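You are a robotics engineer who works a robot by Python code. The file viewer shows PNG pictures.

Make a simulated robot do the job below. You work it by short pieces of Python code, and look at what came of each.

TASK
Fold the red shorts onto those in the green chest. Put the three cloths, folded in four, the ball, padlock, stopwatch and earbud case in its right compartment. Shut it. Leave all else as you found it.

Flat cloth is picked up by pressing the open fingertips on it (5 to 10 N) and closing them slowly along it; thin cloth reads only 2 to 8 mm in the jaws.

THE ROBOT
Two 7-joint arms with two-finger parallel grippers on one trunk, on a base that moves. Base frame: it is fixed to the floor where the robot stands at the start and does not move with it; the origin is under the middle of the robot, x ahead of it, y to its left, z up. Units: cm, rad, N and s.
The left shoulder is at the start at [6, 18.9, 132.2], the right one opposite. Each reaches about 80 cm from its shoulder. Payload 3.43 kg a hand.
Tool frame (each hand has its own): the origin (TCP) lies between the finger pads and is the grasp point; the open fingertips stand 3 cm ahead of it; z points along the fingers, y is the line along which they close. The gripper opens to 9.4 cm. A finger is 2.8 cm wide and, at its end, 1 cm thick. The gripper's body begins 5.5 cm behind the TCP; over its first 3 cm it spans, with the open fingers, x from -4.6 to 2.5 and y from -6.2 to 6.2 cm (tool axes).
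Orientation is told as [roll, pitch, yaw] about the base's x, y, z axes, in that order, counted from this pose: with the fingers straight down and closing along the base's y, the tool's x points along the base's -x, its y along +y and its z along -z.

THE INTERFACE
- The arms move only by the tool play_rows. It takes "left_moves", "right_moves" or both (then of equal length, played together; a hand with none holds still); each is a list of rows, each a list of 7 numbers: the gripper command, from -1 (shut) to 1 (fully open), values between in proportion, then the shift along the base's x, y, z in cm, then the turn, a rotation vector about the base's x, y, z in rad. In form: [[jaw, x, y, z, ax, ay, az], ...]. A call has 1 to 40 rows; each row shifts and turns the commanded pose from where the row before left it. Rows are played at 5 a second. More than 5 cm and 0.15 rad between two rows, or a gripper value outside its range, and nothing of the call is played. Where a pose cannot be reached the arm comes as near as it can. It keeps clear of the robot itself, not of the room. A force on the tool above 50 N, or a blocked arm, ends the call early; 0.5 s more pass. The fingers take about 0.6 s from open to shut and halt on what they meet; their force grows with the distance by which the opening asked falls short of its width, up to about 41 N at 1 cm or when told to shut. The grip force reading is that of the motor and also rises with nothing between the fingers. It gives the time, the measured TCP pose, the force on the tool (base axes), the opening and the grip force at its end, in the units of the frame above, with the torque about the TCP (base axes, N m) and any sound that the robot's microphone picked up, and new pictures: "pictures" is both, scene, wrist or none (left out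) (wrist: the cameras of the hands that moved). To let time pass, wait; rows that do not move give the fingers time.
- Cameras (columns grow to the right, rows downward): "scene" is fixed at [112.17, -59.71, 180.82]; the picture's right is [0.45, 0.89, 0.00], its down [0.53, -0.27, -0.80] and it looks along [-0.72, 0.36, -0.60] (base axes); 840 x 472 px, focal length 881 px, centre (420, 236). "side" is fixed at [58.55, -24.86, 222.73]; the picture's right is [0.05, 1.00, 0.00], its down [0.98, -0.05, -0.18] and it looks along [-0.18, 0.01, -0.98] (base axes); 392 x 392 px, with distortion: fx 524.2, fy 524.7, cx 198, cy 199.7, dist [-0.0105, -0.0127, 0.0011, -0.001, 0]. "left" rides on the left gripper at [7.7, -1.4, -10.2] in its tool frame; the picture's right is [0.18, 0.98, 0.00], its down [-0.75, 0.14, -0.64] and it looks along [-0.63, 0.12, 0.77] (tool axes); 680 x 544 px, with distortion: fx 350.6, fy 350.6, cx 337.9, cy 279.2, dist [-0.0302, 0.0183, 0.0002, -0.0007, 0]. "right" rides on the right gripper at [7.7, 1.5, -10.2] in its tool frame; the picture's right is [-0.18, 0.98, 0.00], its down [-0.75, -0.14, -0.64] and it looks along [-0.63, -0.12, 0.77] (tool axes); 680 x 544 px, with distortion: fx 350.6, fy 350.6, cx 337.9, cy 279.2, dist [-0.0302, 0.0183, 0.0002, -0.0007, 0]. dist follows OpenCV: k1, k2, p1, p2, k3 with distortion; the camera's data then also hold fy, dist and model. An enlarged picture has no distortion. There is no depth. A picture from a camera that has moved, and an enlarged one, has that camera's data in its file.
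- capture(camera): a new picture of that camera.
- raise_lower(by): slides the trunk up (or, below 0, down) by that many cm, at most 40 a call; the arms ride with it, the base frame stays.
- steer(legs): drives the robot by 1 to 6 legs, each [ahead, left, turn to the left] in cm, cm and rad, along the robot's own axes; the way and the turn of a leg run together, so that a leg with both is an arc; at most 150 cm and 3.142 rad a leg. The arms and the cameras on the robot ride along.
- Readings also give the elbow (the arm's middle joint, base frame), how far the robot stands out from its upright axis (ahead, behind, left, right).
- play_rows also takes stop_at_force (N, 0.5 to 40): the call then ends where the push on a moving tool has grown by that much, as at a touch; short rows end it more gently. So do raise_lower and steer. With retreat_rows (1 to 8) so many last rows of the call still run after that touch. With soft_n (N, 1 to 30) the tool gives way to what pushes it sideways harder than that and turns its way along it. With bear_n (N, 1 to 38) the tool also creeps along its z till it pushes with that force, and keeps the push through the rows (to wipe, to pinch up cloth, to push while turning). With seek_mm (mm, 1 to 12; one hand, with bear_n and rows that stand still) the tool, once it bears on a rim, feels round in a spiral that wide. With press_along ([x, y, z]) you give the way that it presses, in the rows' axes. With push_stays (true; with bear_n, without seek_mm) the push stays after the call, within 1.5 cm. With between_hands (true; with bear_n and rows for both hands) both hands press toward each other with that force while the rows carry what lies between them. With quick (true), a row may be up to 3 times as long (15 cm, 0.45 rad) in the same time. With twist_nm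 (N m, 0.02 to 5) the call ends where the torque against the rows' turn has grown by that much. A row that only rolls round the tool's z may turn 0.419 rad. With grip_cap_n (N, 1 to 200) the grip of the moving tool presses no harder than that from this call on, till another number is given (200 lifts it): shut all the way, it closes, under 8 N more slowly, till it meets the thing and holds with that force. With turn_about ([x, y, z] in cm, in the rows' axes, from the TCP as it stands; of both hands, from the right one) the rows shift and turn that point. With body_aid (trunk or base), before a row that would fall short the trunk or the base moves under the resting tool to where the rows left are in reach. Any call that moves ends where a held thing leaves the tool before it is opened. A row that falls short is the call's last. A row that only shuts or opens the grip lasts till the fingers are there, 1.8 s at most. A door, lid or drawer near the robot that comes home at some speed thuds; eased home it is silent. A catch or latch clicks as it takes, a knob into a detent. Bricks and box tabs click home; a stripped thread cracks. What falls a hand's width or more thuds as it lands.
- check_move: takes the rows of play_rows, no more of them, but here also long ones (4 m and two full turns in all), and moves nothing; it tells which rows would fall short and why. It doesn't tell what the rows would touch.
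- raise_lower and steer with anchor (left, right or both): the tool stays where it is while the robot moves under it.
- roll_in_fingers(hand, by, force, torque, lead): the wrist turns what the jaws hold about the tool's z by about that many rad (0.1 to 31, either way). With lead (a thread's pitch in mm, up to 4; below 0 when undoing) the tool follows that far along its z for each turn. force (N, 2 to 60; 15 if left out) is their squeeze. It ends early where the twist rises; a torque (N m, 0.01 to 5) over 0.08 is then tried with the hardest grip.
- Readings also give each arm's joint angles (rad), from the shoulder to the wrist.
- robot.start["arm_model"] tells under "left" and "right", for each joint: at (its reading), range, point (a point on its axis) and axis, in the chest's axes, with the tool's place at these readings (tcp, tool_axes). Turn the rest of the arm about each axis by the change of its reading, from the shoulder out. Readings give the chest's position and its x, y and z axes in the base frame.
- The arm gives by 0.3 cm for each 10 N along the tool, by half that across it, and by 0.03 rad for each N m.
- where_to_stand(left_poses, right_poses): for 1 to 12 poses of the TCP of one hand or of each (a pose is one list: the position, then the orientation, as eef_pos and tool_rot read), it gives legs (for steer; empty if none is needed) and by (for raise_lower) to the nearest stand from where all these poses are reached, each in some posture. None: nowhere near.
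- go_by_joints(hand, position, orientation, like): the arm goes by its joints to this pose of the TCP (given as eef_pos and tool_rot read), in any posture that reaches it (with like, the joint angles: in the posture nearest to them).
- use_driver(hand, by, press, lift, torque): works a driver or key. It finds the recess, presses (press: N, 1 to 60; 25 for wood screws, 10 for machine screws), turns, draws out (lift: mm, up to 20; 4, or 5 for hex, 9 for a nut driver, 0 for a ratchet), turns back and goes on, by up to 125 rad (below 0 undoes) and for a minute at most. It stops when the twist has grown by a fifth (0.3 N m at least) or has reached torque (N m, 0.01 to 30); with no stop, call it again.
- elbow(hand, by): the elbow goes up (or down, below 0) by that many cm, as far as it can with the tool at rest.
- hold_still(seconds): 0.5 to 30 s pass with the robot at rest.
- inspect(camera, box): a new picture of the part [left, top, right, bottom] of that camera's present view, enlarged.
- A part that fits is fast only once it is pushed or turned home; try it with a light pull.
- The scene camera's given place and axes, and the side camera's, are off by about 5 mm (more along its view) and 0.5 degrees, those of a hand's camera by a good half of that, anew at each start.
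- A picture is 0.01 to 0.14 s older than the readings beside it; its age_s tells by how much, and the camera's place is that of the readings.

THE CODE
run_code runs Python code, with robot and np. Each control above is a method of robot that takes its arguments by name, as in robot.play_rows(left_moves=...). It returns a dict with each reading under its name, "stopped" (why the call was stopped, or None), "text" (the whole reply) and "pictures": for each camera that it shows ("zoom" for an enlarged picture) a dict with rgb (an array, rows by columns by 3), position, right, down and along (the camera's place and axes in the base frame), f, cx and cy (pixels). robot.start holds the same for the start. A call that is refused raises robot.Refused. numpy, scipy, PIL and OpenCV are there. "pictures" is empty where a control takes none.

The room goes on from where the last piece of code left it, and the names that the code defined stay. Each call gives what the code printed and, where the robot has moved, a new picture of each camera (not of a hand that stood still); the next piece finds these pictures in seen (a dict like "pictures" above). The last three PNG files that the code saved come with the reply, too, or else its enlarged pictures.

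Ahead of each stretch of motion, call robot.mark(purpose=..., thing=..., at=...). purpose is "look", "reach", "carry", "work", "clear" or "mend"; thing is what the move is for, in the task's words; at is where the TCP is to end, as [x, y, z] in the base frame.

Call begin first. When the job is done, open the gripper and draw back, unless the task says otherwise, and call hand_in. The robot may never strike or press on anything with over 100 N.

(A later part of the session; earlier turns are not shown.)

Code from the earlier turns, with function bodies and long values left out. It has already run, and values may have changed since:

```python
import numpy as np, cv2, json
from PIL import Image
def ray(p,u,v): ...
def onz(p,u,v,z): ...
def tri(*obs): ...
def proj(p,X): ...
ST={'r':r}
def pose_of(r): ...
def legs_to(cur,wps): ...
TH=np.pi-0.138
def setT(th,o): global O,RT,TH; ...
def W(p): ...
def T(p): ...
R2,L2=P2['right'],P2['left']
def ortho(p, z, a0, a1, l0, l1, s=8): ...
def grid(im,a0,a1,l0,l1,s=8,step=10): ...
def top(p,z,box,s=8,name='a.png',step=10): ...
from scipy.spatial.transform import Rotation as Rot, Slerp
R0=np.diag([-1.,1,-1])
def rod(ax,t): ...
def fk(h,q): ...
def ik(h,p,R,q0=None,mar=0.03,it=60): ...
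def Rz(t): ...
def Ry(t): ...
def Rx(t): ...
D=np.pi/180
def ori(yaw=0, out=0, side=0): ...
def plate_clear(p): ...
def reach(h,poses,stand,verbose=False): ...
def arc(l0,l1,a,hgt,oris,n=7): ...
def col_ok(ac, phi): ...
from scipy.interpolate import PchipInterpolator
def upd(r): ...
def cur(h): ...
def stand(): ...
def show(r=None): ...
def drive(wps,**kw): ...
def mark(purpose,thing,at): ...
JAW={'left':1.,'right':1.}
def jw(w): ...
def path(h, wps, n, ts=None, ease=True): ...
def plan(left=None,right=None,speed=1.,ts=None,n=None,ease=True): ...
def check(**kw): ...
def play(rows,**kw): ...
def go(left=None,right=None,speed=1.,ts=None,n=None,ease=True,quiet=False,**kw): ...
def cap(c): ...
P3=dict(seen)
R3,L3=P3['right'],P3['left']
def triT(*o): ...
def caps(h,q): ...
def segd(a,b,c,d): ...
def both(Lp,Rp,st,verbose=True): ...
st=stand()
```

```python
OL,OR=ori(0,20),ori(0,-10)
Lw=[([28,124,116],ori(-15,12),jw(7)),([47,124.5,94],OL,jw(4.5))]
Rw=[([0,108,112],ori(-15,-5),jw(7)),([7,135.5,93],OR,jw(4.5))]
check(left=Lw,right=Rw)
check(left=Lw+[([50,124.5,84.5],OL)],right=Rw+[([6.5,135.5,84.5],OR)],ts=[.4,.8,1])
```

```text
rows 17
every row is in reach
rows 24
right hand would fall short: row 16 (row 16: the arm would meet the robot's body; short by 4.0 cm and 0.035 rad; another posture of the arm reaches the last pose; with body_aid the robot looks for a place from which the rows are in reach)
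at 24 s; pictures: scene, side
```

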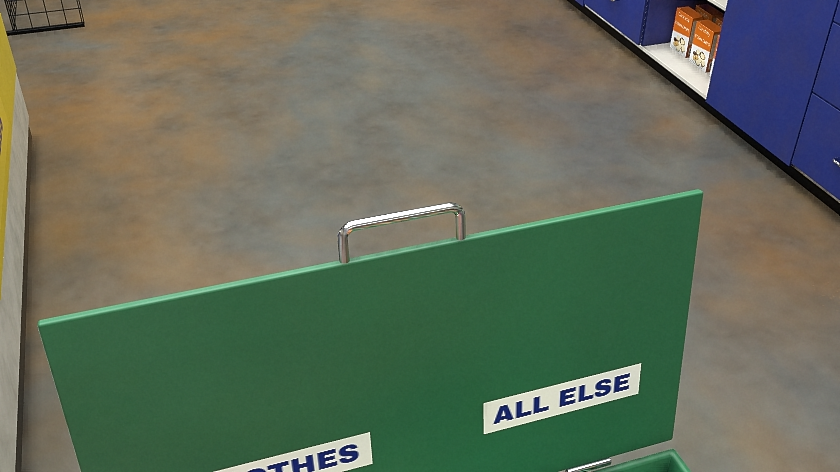

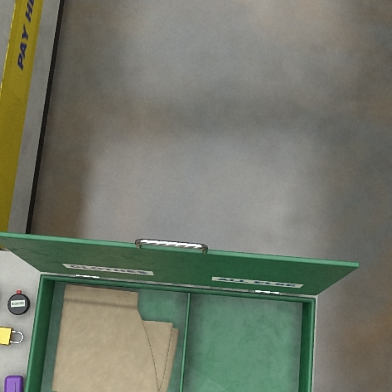

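```python
for rin,aa in ((-10,6.5),(-15,6.5),(-10,7.5),(-5,7)):
    OR=ori(0,rin)
    Lw=[([30,126,116],ori(-15,12),jw(7)),([47,124.5,94],OL,jw(4.5))]
    Rw=[([6,110,108],ori(-15,-5),jw(7)),([10,134,92],OR,jw(4.5))]
    print(rin,aa);check(left=Lw+[([50,124.5,84],OL)],right=Rw+[([aa,135.5,84],OR)],ts=[.4,.8,1])
```

```text
-10 6.5
rows 24
left hand would fall short: row 22 (row 22: the arm would meet the other arm; short by 1.6 cm and 0.0 rad; another posture of the arm reaches the last pose; with body_aid the robot looks for a place from which the rows are in reach)
-15 6.5
rows 24
left hand would fall short: row 22, 23 (row 22: the arm would meet the other arm; short by 0.4 cm and 0.0 rad; another posture of the arm reaches the last pose; with body_aid the robot looks for a place from which the rows are in reach)
-10 7.5
rows 24
left hand would fall short: row 22 (row 22: the arm would meet the other arm; short by 1.6 cm and 0.0 rad; another posture of the arm reaches the last pose; with body_aid the robot looks for a place from which the rows are in reach)
-5 7
rows 24
left hand would fall short: row 21, 22 (row 21: the arm would meet the other arm; short by 0.5 cm and 0.0 rad; another posture of the arm reaches the last pose; with body_aid the robot looks for a place from which the rows are in reach)
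at 24 s; pictures: scene, side
```

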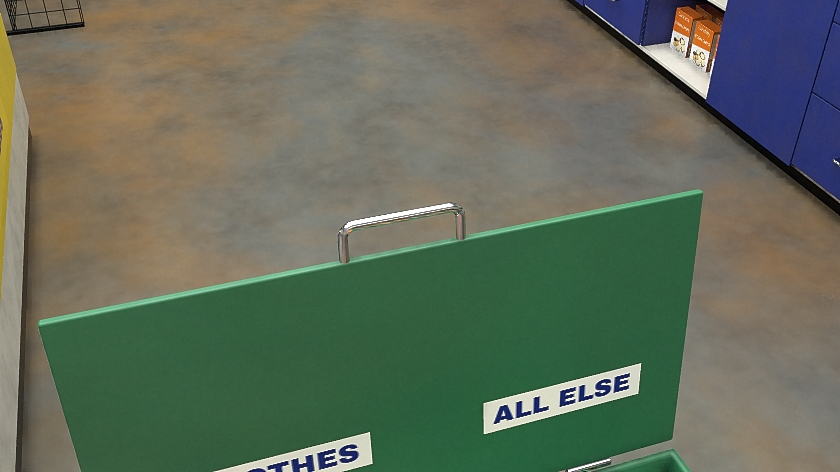

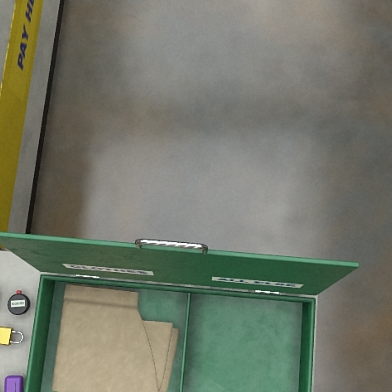

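```python
for ac,lc,phi in ((-21,133.4,-37),(-21,138,-37),(-20,140,-37),(-19,142,-42),(-20,143,-45)):
  for zc in (132,126):
    o=both([([49.5,124.5,92],ori(0,20)),([50,124.5,84],ori(0,20)),([49.5,118,97],ori(0,20))],[([7,135.5,92],ori(0,-8)),([6.5,135.5,84],ori(0,-8)),([6,120,103],ori(0,-8))],(ac,lc,phi,zc),False)
    print(ac,lc,phi,zc,o[:,:2].max(0),o[:,2:].min(0))
```

```text
-21 133.4 -37 132 [0.04 0.02] [27.39  1.32  0.49]
-21 133.4 -37 126 [0.02 0.02] [30.08  0.39 -0.05]
-21 138 -37 132 [1.88 0.02] [28.06  3.75  0.35]
-21 138 -37 126 [0.03 0.03] [29.93  1.37  1.21]
-20 140 -37 132 [1.92 0.02] [27.57  4.04  1.15]
-20 140 -37 126 [0.02 0.01] [29.44  1.41  1.84]
-19 142 -42 132 [0.66 0.02] [26.54  3.52  3.31]
-19 142 -42 126 [0.02 0.01] [30.17  1.22  2.94]
-20 143 -45 132 [1.46 0.02] [28.67  4.14  2.62]
-20 143 -45 126 [0.02 0.01] [30.19  2.06  2.98]
at 24 s; pictures: none, as the robot has not moved
```

```python
mark('reach','red shorts',[50,125,95])
r=drive([(-19,141.5,-42.5)])
OL,OR=ori(0,20),ori(0,-6)
Lw=[([30,127,116],ori(-18,12),jw(7)),([47,124.5,93],OL,jw(4.5))]
Rw=[([5,113,109],ori(-18,-3),jw(7)),([8,134.5,92],OR,jw(4.5))]
check(left=Lw+[([49.5,124.5,84],OL)],right=Rw+[([6.3,135.5,84],OR)],ts=[.4,.8,1])
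```

```text
t 25.9 stopped None stand [-18.96 141.42 -42.32 132.18]
  left [  1.19 121.7  129.02] dir [-0.  0. -1.] y [ 0.67  0.74 -0.  ] w 9.39 grip 0.1 F [-0.11  0.09 -0.1 ] q [-0.72  0.09  0.01  2.13  0.    0.91  0.73]
  right [-21.95 100.47 124.43] dir [-0.    0.01 -1.  ] y [0.68 0.73 0.01] w 9.39 grip 0.0 F [0.12 0.62 0.1 ] q [ 0.6  -0.12  0.25  2.3   0.    0.72 -0.59]
rows 23
every row is in reach
at 26 s; pictures: scene, right, left, side
```

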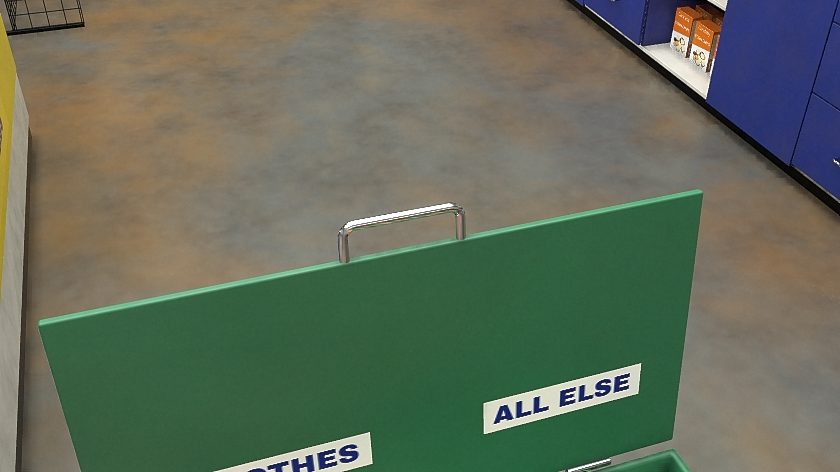

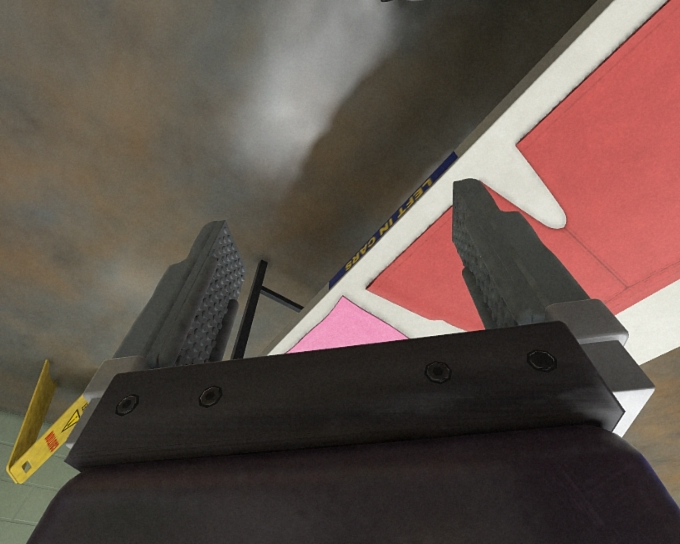

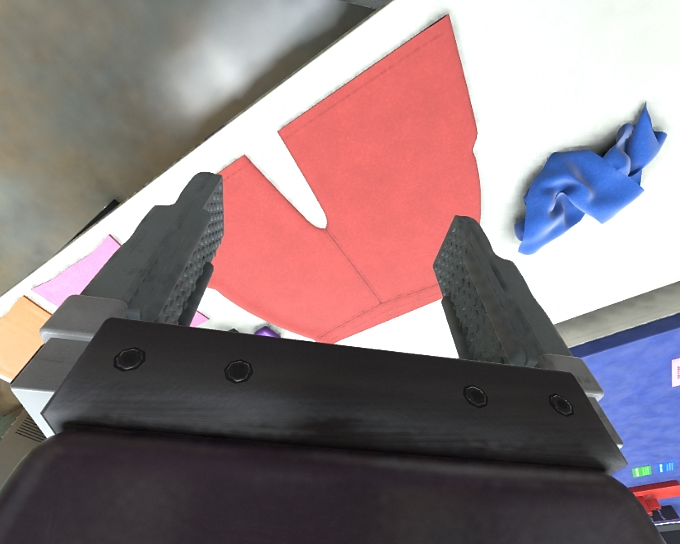

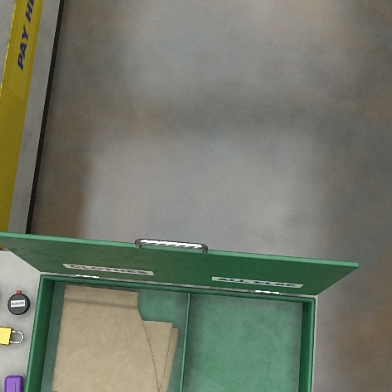

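```python
P4=dict(seen)
mark('reach','red shorts',[47,124.5,93])
r=go(left=Lw,right=Rw,ts=[.5,1])
P5={h:cap(h) for h in('left','right')}
_=top(P5['left'],82,(35,65,108,145),24,'a.png',5);_=top(P5['right'],82,(-5,25,118,155),24,'b.png',5)
```

```text
t 30.7 stopped None stand [-18.97 141.38 -42.32 132.18]
  left [ 47.05 124.5   93.03] dir [ 0.34  0.   -0.94] y [0. 1. 0.] w 4.5 grip 0.0 F [-0.44  0.24 -0.6 ] q [ 0.17  1.35  0.18  1.   -0.56  0.36  1.07]
  right [  8.04 134.52  92.02] dir [-0.11 -0.   -0.99] y [-0.  1. -0.] w 4.5 grip 0.0 F [0.04 0.41 0.3 ] q [-1.03  1.03  0.45  1.44  0.09  0.32  0.2 ]
  > left joints allow a turn about the tool's z of: [4.014, -2.094]
  > right joints allow a turn about the tool's z of: [2.793, -3.142]
at 31 s; pictures: scene, right, left, side, a.png, b.png
```

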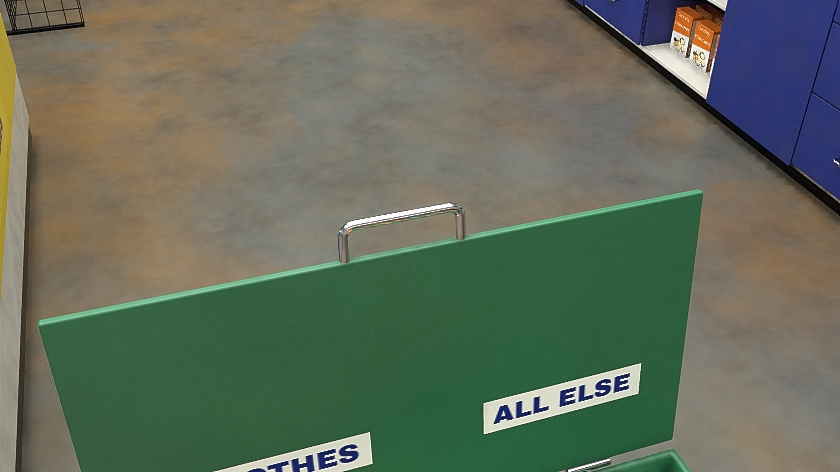

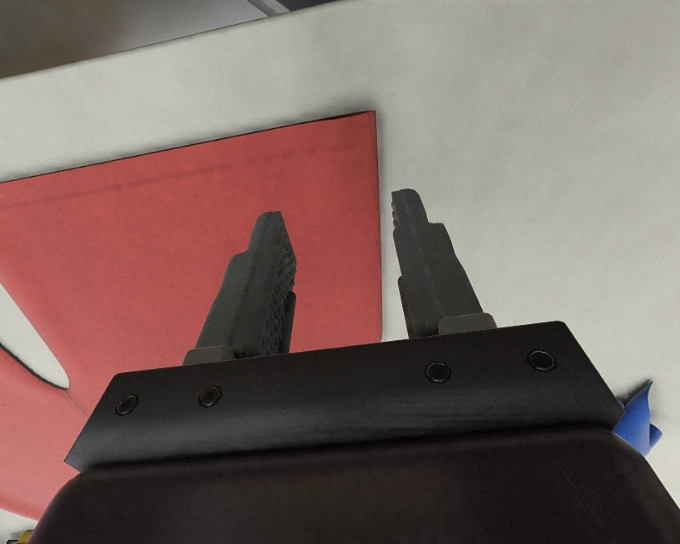

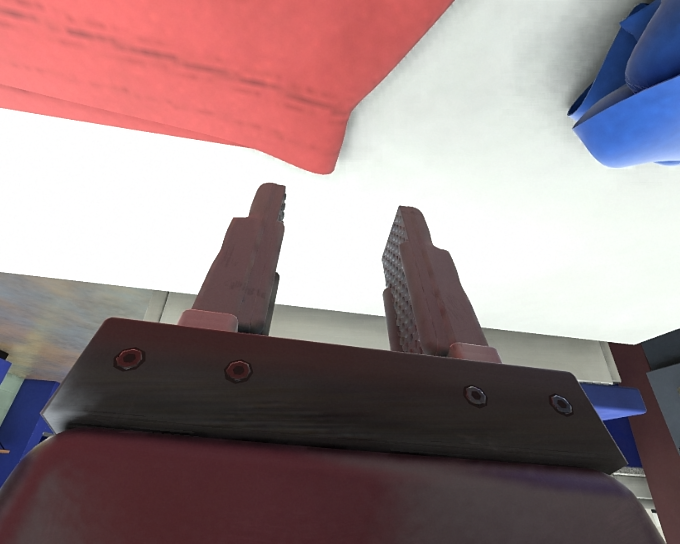

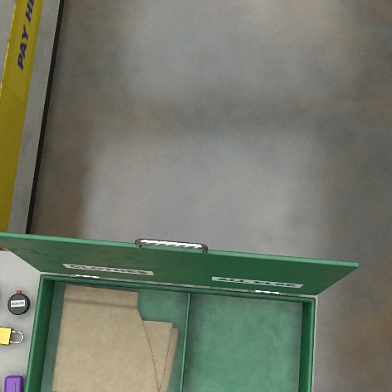

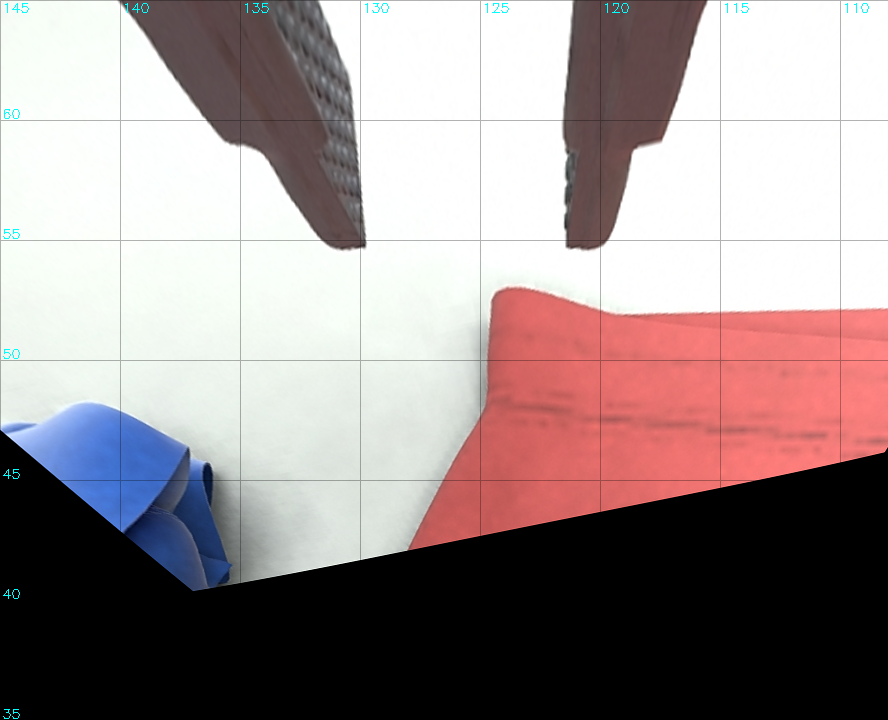

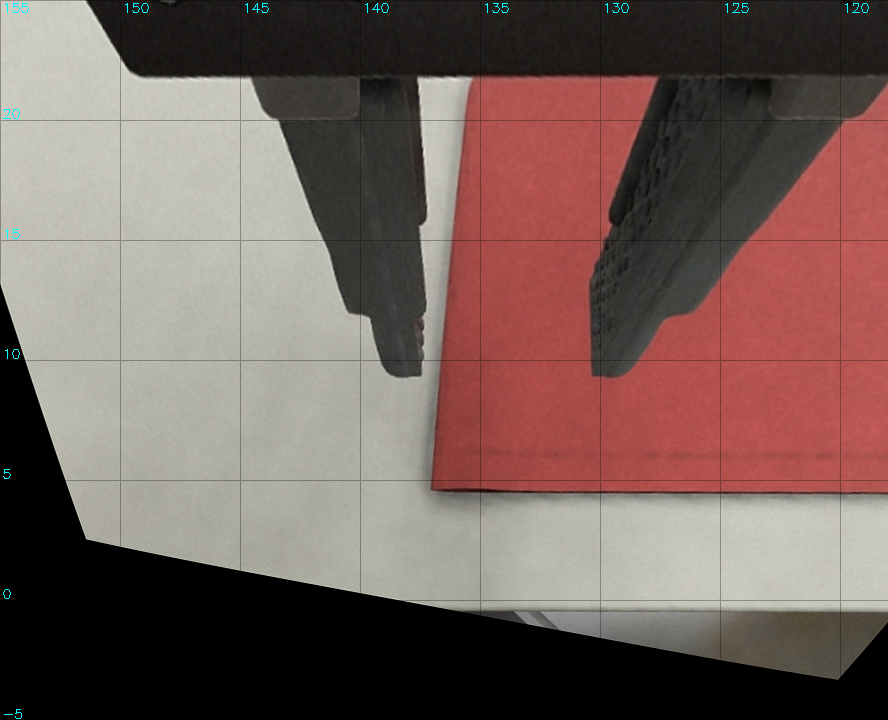

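```python
mark('reach','red shorts',[49.8,122.9,85])
r=go(left=[([49.8,122.9,87],None)],right=[([6.6,135.1,86.7],None)],speed=.6)
def still(hs,js): return {h+'_moves':[[float(j),0,0,0,0,0,0] for j in js] for h in hs}
r=play(still(['left','right'],[jw(4.5)]*8),bear_n=7,press_along=[0,0,-1]);show()
```

```text
t 32.0 stopped None stand [-18.97 141.38 -42.32 132.18]
  left [ 49.8  122.85  87.07] dir [ 0.34  0.   -0.94] y [-0.  1.  0.] w 4.5 grip 0.1 F [-0.46  0.44 -1.1 ] q [ 0.17  1.84 -0.07  0.52 -0.34  0.59  0.83]
  right [  6.58 135.13  86.77] dir [-0.11 -0.   -0.99] y [-0.  1. -0.] w 4.5 grip 0.0 F [0.07 0.21 0.5 ] q [-1.05  1.18  0.47  1.33  0.12  0.26  0.2 ]
  > left joints allow a turn about the tool's z of: [3.84, -2.269]
  > right joints allow a turn about the tool's z of: [2.793, -3.142]
t 33.4 stopped None stand [-18.97 141.38 -42.32 132.18]
  left [ 49.74 122.9   85.53] dir [ 0.34  0.   -0.94] y [0. 1. 0.] w 4.5 grip 0.2 F [-0.41  0.04 -0.6 ] q [ 0.17  2.03 -0.19  0.35 -0.3   0.68  0.78]
  right [  6.59 135.04  85.68] dir [-0.11 -0.   -0.99] y [-0.  1. -0.] w 4.5 grip 0.1 F [0.47 0.27 0.1 ] q [-1.05  1.22  0.46  1.3   0.12  0.26  0.19]
  > left hand out of reach, approached as far as the arm can: row 5 (row 5: the arm is stretched; short by 0.0 cm and 0.0 rad)
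  > left joints allow a turn about the tool's z of: [0.0, -0.349]
  > right joints allow a turn about the tool's z of: [2.793, -3.142]
at 33 s; pictures: scene, right, left, side
```

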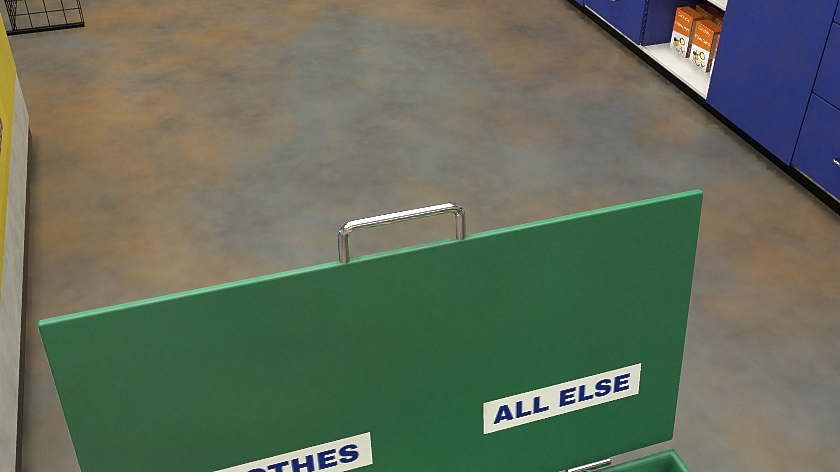

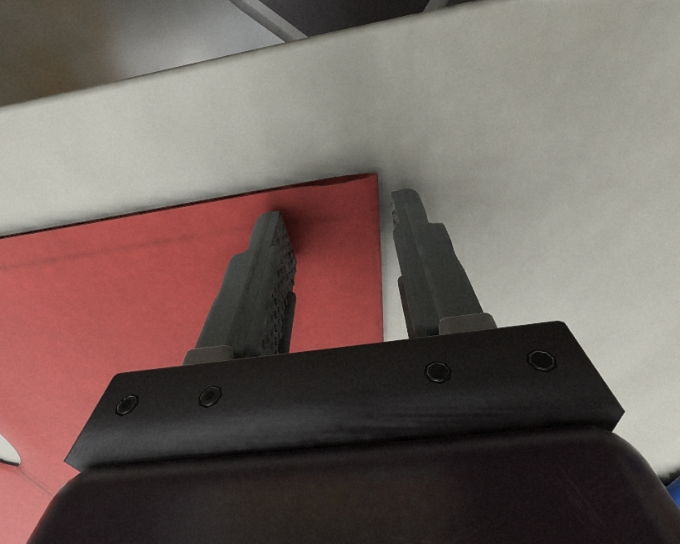

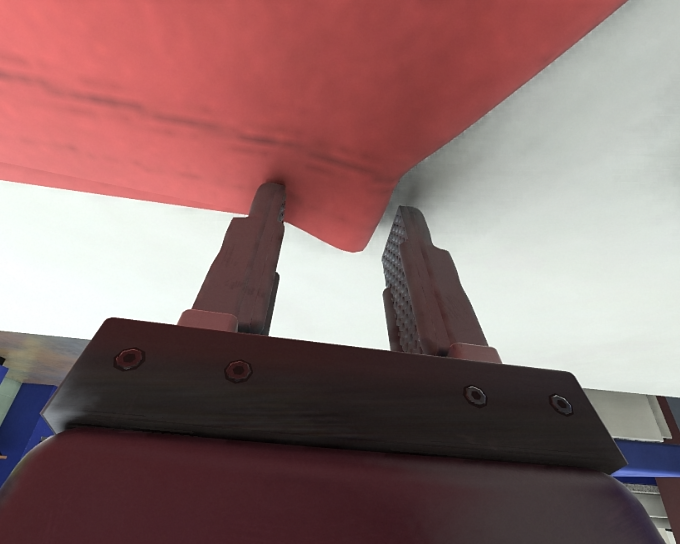

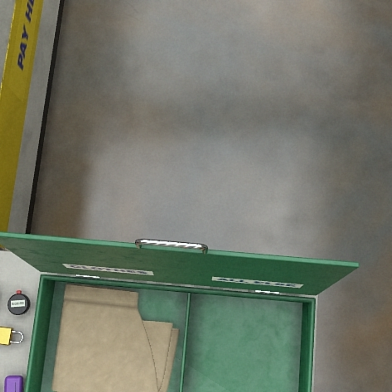

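```python
P6=dict(seen)
print(triT((P5['right'],375,111),(P6['right'],377,174)))
r=upd(robot.raise_lower(by=-4,anchor='both'));show()
if not r['stopped']:
    r=play(still(['left','right'],[jw(4.5)]*9),bear_n=7,press_along=[0,0,-1]);show()
```

```text
(array([  4.64, 137.05,  81.99]), [0.01, 0.01])
t 34.2 stopped None stand [-18.97 141.38 -42.32 132.09]
  left [ 49.75 122.89  85.51] dir [ 0.34  0.   -0.94] y [0. 1. 0.] w 4.5 grip 0.2 F [-0.23  0.17 -0.7 ] q [ 0.17  2.04 -0.2   0.32 -0.29  0.7   0.77]
  right [  6.56 135.11  85.7 ] dir [-0.11 -0.   -0.99] y [-0.  1. -0.] w 4.5 grip 0.1 F [0.16 0.32 0.2 ] q [-1.05  1.22  0.47  1.31  0.12  0.25  0.19]
  > left hand out of reach, approached as far as the arm can: row 1
t 34.8 stopped None stand [-18.97 141.38 -42.32 132.09]
  left [ 49.68 122.93  85.32] dir [ 0.34  0.   -0.94] y [0. 1. 0.] w 4.5 grip 0.4 F [ 0.07  0.21 -0.1 ] q [ 0.17  2.05 -0.2   0.32 -0.29  0.7   0.77]
  right [  6.56 135.14  85.48] dir [-0.11 -0.   -0.99] y [-0.  1. -0.] w 4.5 grip 0.0 F [0.38 0.15 0.3 ] q [-1.06  1.22  0.46  1.3   0.12  0.26  0.2 ]
  > left hand out of reach, approached as far as the arm can: row 1 (row 1: the arm is stretched; short by 0.0 cm and 0.0 rad)
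  > left joints allow a turn about the tool's z of: [0.0, 0.0]
  > right joints allow a turn about the tool's z of: [2.793, -3.142]
at 35 s; pictures: scene, side
```

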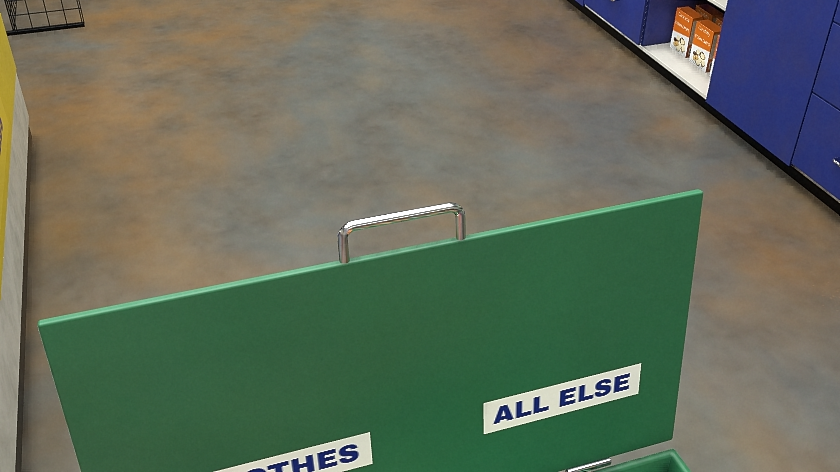

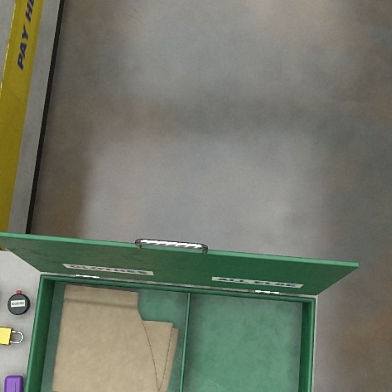

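```python
mark('mend','red shorts',[49.7,122.9,85.5])
r=go(left=[([49.7,122.9,89.6],None)],right=[([6.6,135.1,89.6],None)])
r=upd(robot.raise_lower(by=-4));show()
mark('reach','red shorts',[49.7,122.9,84.5])
r=play(still(['left','right'],[jw(4.5)]*8),bear_n=7,press_along=[0,0,-1]);show()
```

```text
t 35.9 stopped None stand [-18.97 141.38 -42.32 132.32]
  left [ 49.69 122.93  89.55] dir [ 0.34 -0.   -0.94] y [0. 1. 0.] w 4.5 grip 0.1 F [-0.55  0.33 -0.7 ] q [ 0.17  1.73 -0.14  0.79 -0.4   0.5   0.9 ]
  right [  6.62 135.06  89.66] dir [-0.11 -0.   -0.99] y [ 0.  1. -0.] w 4.5 grip 0.0 F [-0.04  0.3   0.3 ] q [-1.05  1.09  0.48  1.41  0.12  0.27  0.2 ]
  > left joints allow a turn about the tool's z of: [3.84, -2.094]
  > right joints allow a turn about the tool's z of: [2.793, -3.142]
t 37.0 stopped None stand [-18.97 141.38 -42.32 128.23]
  left [ 49.63 122.89  85.62] dir [ 0.34 -0.   -0.94] y [0. 1. 0.] w 4.5 grip 0.1 F [-0.04  0.3  -0.6 ] q [ 0.17  1.72 -0.14  0.79 -0.4   0.5   0.9 ]
  right [  6.52 135.14  85.64] dir [-0.11 -0.   -0.99] y [ 0.  1. -0.] w 4.5 grip 0.0 F [0.18 0.13 0.  ] q [-1.05  1.09  0.47  1.42  0.12  0.27  0.2 ]
t 38.7 stopped None stand [-18.98 141.39 -42.32 128.22]
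  left [ 49.71 122.87  85.22] dir [ 0.34 -0.01 -0.94] y [-0.    1.   -0.01] w 4.47 grip 0.0 F [-1.16  1.05  6.2 ] q [ 0.17  1.75 -0.14  0.76 -0.38  0.51  0.88]
  right [  6.62 135.08  85.1 ] dir [-0.1  -0.01 -0.99] y [-0.    1.   -0.01] w 4.5 grip 0.1 F [-1.18  1.25  5.9 ] q [-1.05  1.11  0.47  1.4   0.1   0.27  0.21]
  > left joints allow a turn about the tool's z of: [3.84, -2.094]
  > right joints allow a turn about the tool's z of: [2.793, -3.142]
at 39 s; pictures: scene, right, side
```

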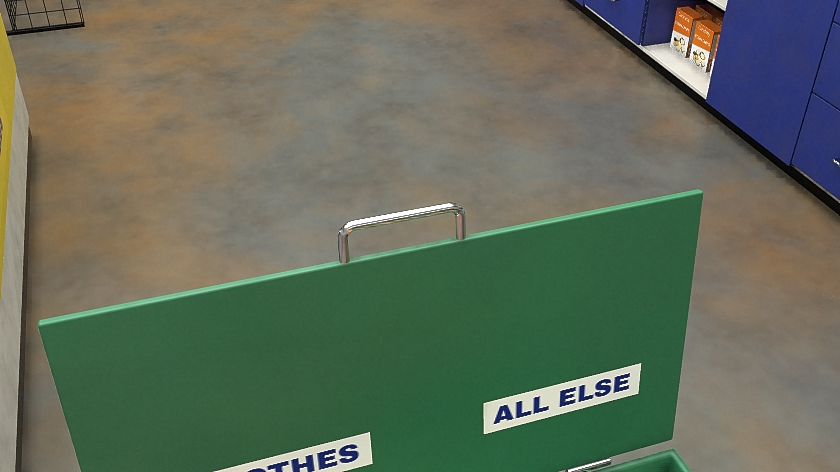

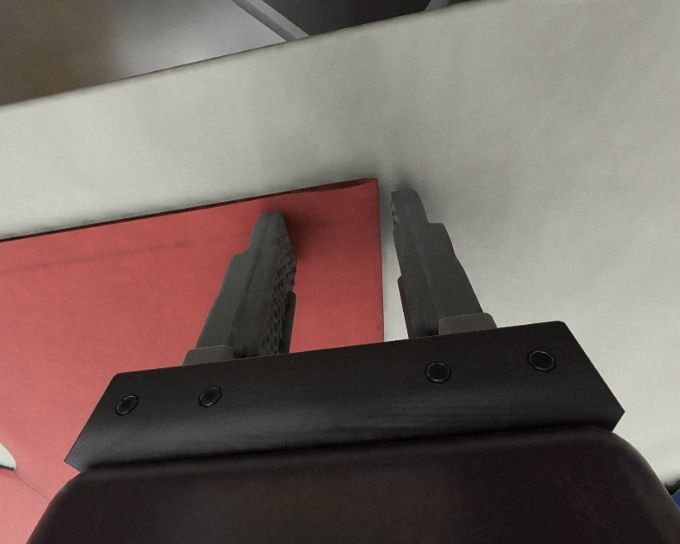

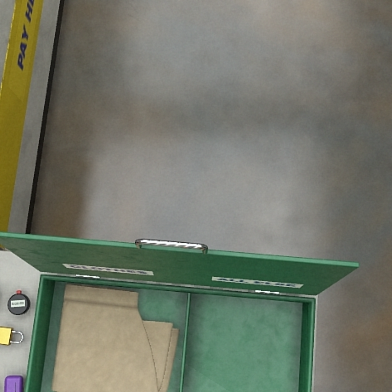

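```python
mark('work','red shorts',[49.7,122.9,85.2])
js=list(np.linspace(jw(4.5),-1,9)[1:])+[-1,-1]
r=play(still(['left','right'],js),bear_n=7,press_along=[0,0,-1]);show()
def zoom(h,box=(230,130,450,306)): return robot.inspect(camera=h,box=list(box))['pictures']['zoom']
def pair(name='a.png',box=(220,120,460,312)):
    Image.fromarray(np.hstack([zoom('right',box)['rgb'],zoom('left',box)['rgb']])).save(name)
pair()
```

```text
t 56.3 stopped None stand [-18.97 141.38 -42.32 128.23]
  left [ 49.69 122.82  85.24] dir [ 0.34 -0.01 -0.94] y [-0.    1.   -0.01] w 0.81 grip 6.1 F [-2.14 -0.6   7.3 ] q [ 0.17  1.75 -0.14  0.76 -0.38  0.5   0.88]
  right [  6.67 135.15  85.12] dir [-0.1   0.   -0.99] y [-0.01  1.    0.  ] w 0.24 grip 41.3 F [0.72 0.61 7.1 ] q [-1.05  1.11  0.47  1.4   0.13  0.26  0.18]
  > left joints allow a turn about the tool's z of: [3.84, -2.094]
  > right joints allow a turn about the tool's z of: [2.793, -3.142]
at 56 s; pictures: scene, right, left, side, a.png
```

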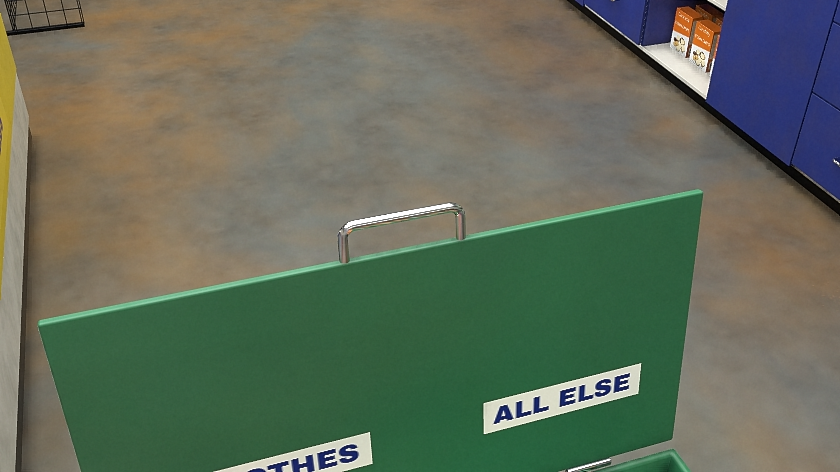

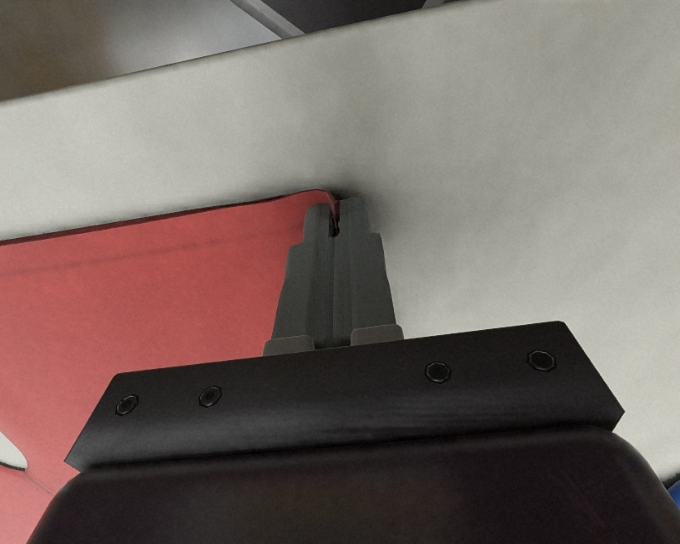

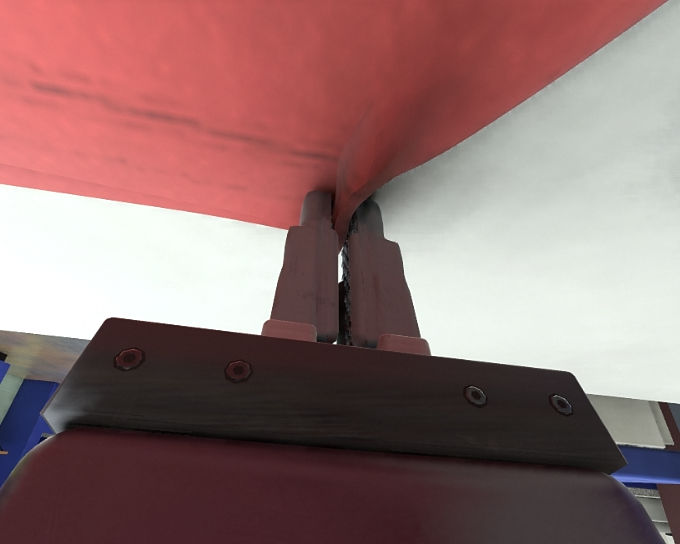

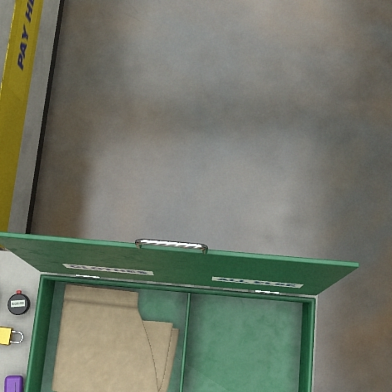

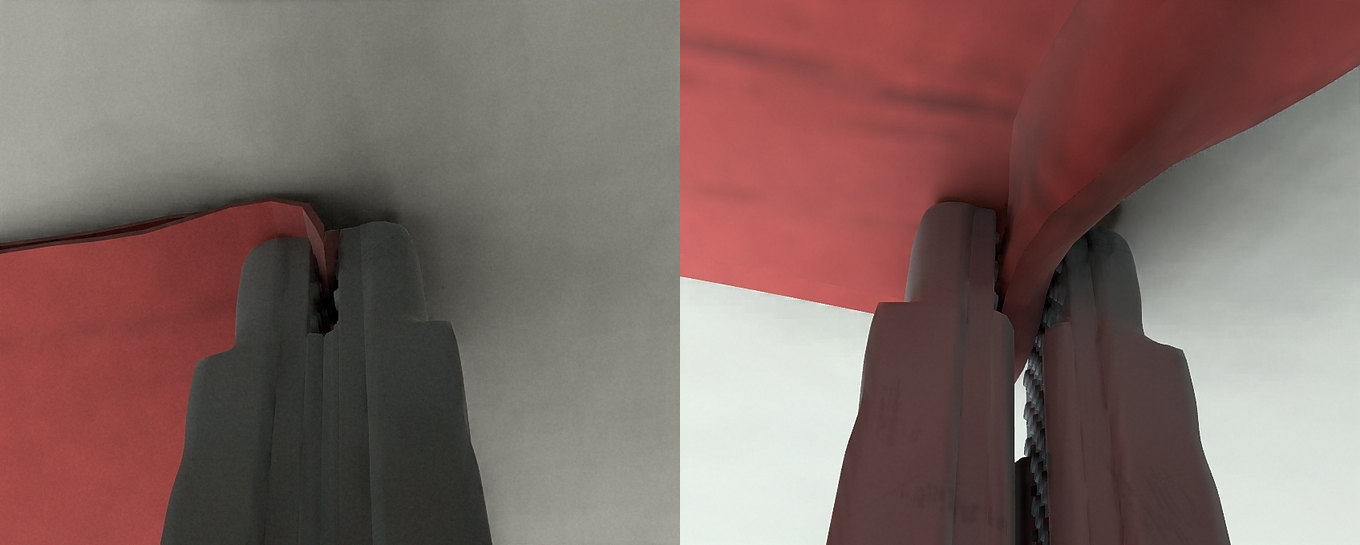

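```python
mark('work','red shorts',[49.7,122.3,87.5])
r=go(left=[([49.7,122.5,87.5],None,-1)],right=[([6.6,134.8,87.5],None,-1)],n=3)
pair()
```

```text
t 57.6 stopped None stand [-18.97 141.38 -42.32 128.24]
  left [ 49.64 122.57  87.15] dir [ 0.34  0.   -0.94] y [-0.  1.  0.] w 0.42 grip 38.2 F [-1.51 -0.01 -1.2 ] q [ 0.16  1.66 -0.12  0.85 -0.41  0.5   0.91]
  right [  6.51 134.72  87.28] dir [-0.11  0.   -0.99] y [-0.  1.  0.] w 0.24 grip 40.8 F [0.99 0.14 0.  ] q [-1.04  1.03  0.48  1.46  0.12  0.27  0.18]
  > left joints allow a turn about the tool's z of: [3.84, -2.094]
  > right joints allow a turn about the tool's z of: [2.793, -3.142]
at 58 s; pictures: scene, right, left, side, a.png
```

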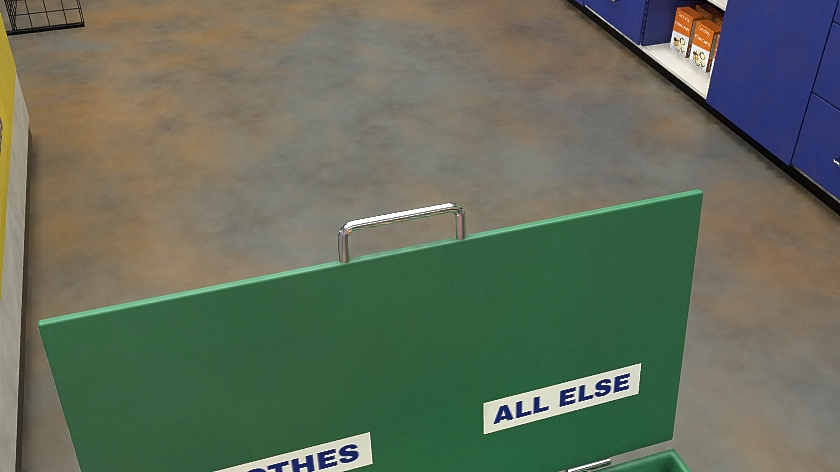

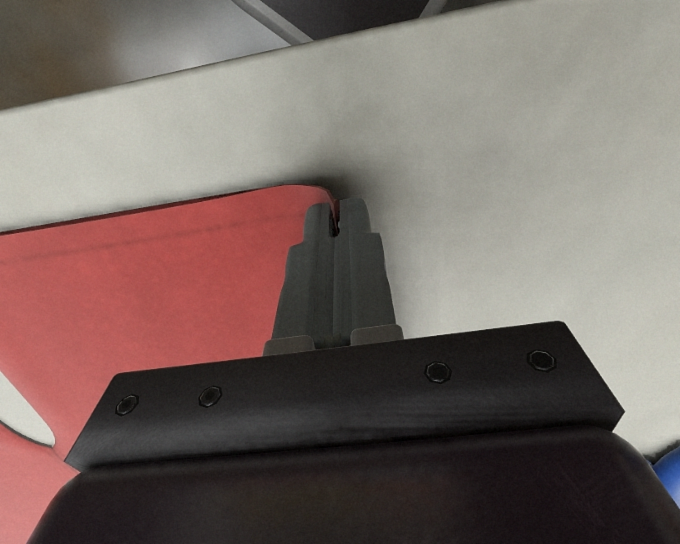

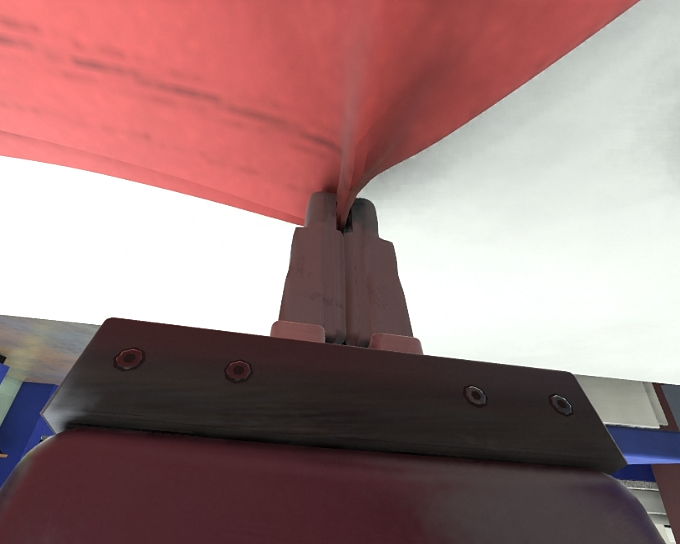

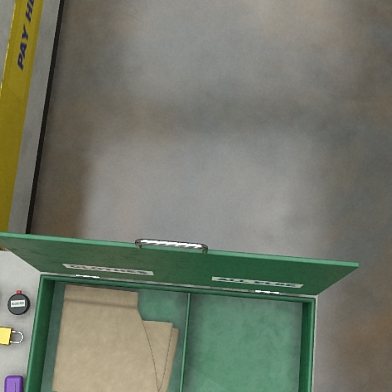

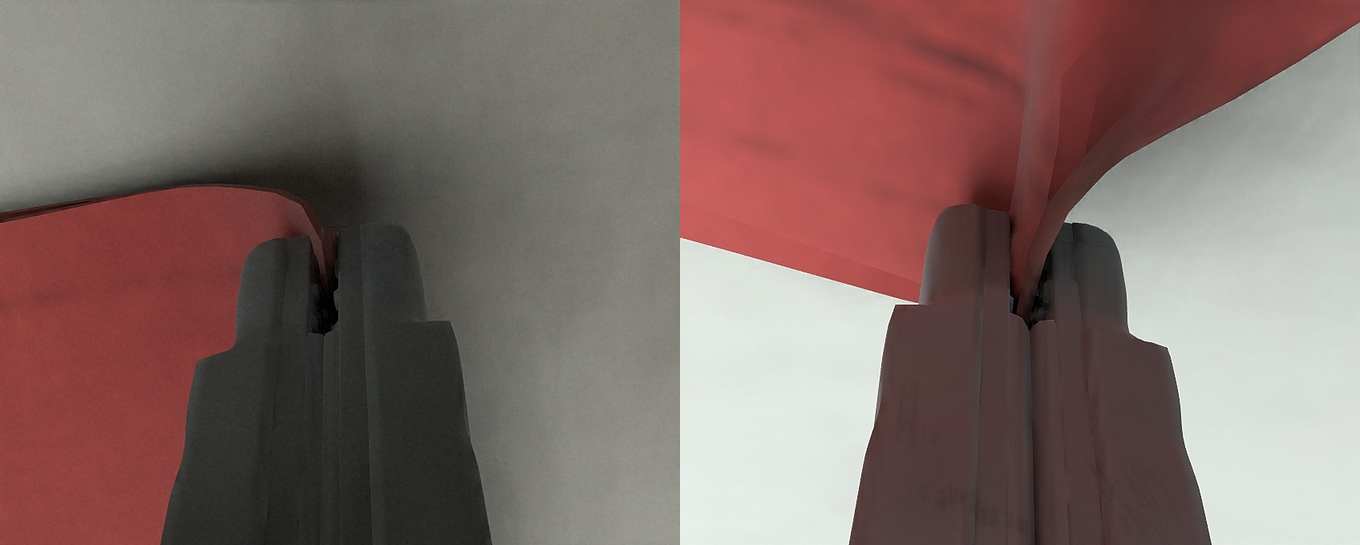

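```python
def tp(tip,R,j=None): return (np.array(tip,float)-3*R[:,2],R,j)
def tip(h):
    p,R=cur(h);return p+3*R[:,2]
print(tip('left'),tip('right'))
OL1,OR1=ori(0,28,0),ori(0,-4,0)
f0,n0=np.array([50.7,118.8,90.5]),np.array([6.5,125.5,99.5])
f1,n1=np.array([50.9,92.5]),np.array([6.7,85.8])
def rigid(f0,n0,f1,n1,st):
    a0=np.arctan2(*(f0[:2]-n0[:2])[::-1]);a1=np.arctan2(*(f1-n1)[::-1]);t=a1-a0
    c=f1+Rz(t)[:2,:2]@(st[:2]-f0[:2]);return np.array([c[0],c[1],st[2]+t/D,st[3]])
stB=rigid(f0,n0,f1,n1,stand());print(stB)
both([tp(f0,OL1)[:2]],[tp(n0,OR1)[:2]],stand())
for o,s in ((28,10),(34,10),(34,20)):
    both([tp([51,87.8,83.3],ori(0,o,s))[:2]],[tp([6.6,75,83.3],ori(0,-4,25))[:2]],stB)
check(left=[tp(f0,OL1)],right=[tp([6.4,131.5,92],OR1),tp(n0,OR1)])
```

```text
[ 50.66 122.58  84.33] [  6.19 134.72  84.3 ]
[-22.33  93.42 -25.08 128.24]
[ 49.29 118.8   93.15] [  6.71 125.5  102.49] err 0.00 0.03 plate 29.9 5.1 arms 5.6 [ 0.07  1.48 -0.08  1.01 -0.74  0.45  1.3 ] [-0.8   0.55  0.46  1.81  0.01  0.39  0.04]
[49.59 87.34 85.91] [ 6.81 73.74 86.01] err 0.23 0.00 plate 26.3 16.7 arms 21.8 [-0.02  2.   -0.21  0.34 -0.56  0.7   0.78] [-0.18  0.82  1.11  1.    0.82  0.56 -1.05]
[49.32 87.37 85.75] [ 6.81 73.74 86.01] err 0.01 0.00 plate 27.0 16.7 arms 21.6 [-0.03  1.82 -0.12  0.66 -0.95  0.49  1.2 ] [-0.18  0.82  1.11  1.    0.82  0.56 -1.05]
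[49.32 86.95 85.64] [ 6.81 73.74 86.01] err 0.84 0.00 plate 24.2 16.7 arms 19.6 [-0.08  1.93 -0.14  0.46 -0.91  0.7   1.06] [-0.18  0.82  1.11  1.    0.82  0.56 -1.05]
rows 6
every row is in reach
at 58 s; pictures: scene, side
```

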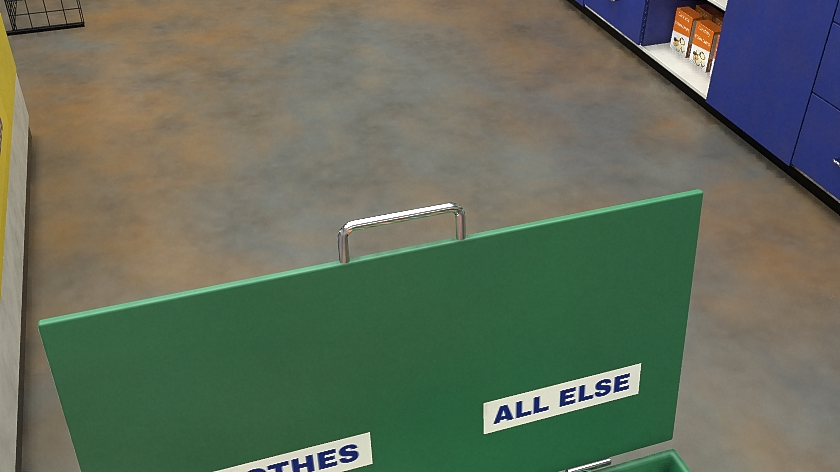

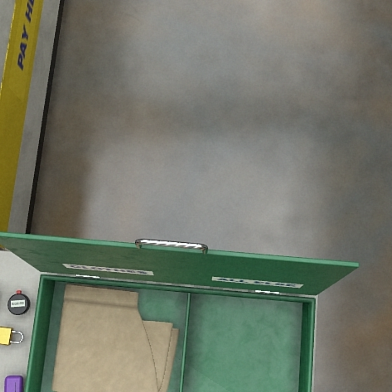

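```python
OL1,OR1=ori(-6,28,0),ori(-6,-4,0)
mark('work','red shorts',[49.3,118.8,93.2])
r=go(left=[tp([50.7,121.2,87.5],ori(-3,24,0)),tp(f0,OL1)],right=[tp([6.4,131.5,92],ori(-3,-5,0)),tp(n0,OR1)],ts=[.5,1],speed=.6)
```

```text
t 60.1 stopped None stand [-18.97 141.38 -42.32 128.23]
  left [ 49.34 118.8   93.13] dir [ 0.47 -0.01 -0.88] y [0.09 0.99 0.04] w 0.42 grip 38.6 F [-1.19  0.54 -1.7 ] q [ 0.08  1.46 -0.06  1.01 -0.74  0.43  1.19]
  right [  6.72 125.51 102.47] dir [-0.07 -0.   -1.  ] y [ 0.1   0.99 -0.01] w 0.24 grip 41.5 F [ 0.82 -0.09 -0.8 ] q [-0.8   0.55  0.45  1.81 -0.    0.4   0.17]
  > left joints allow a turn about the tool's z of: [4.189, -1.92]
  > right joints allow a turn about the tool's z of: [2.793, -3.142]
at 60 s; pictures: scene, right, left, side
```

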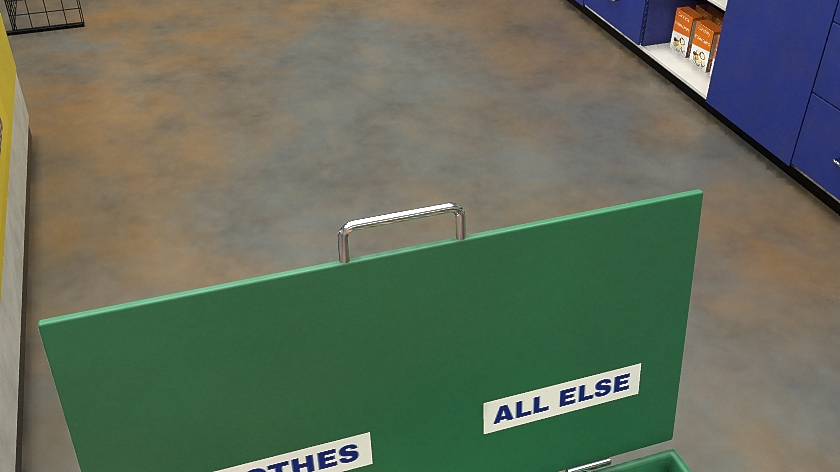

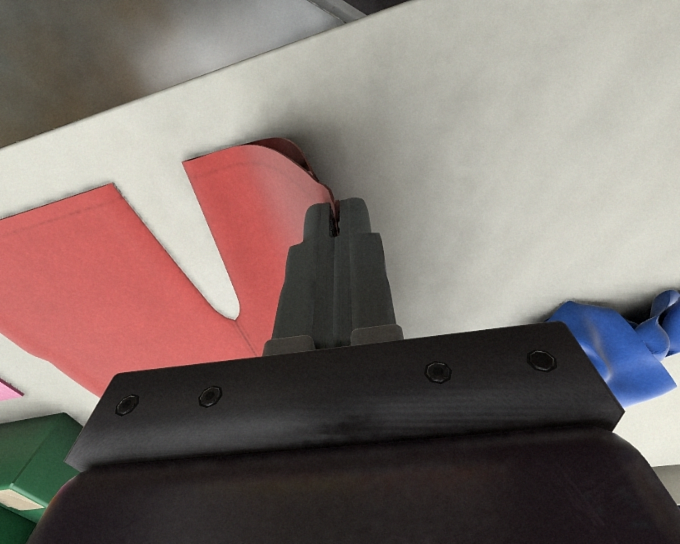

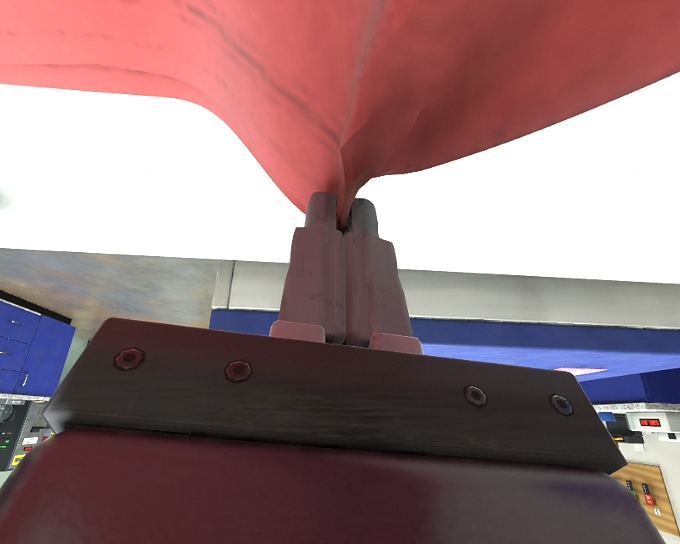

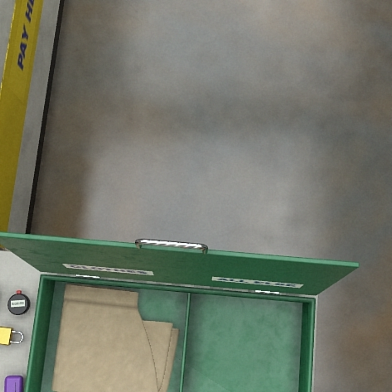

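```python
stB=rigid(tip('left'),tip('right'),np.array([51.2,92.3]),np.array([7.0,85.4]),stand());print(stB)
mark('work','red shorts',[49.8,92.3,93.1])
r=drive([stB[:3]])
print(tip('left'),tip('right'))
```

```text
[-22.08  92.89 -24.82 128.23]
t 63.5 stopped None stand [-21.7   93.85 -25.13 128.23]
  left [50.09 92.02 93.08] dir [ 0.45  0.13 -0.88] y [-0.21  0.98  0.05] w 0.42 grip 38.5 F [-1.24  0.23 -1.6 ] q [ 0.08  1.46 -0.06  1.01 -0.74  0.43  1.19]
  right [  7.43  85.74 102.43] dir [-0.06 -0.02 -1.  ] y [-0.19  0.98 -0.01] w 0.24 grip 40.5 F [ 0.58  0.18 -0.7 ] q [-0.8   0.54  0.46  1.82  0.    0.39  0.17]
[51.43 92.43 90.43] [ 7.24 85.68 99.44]
at 63 s; pictures: scene, right, left, side
```

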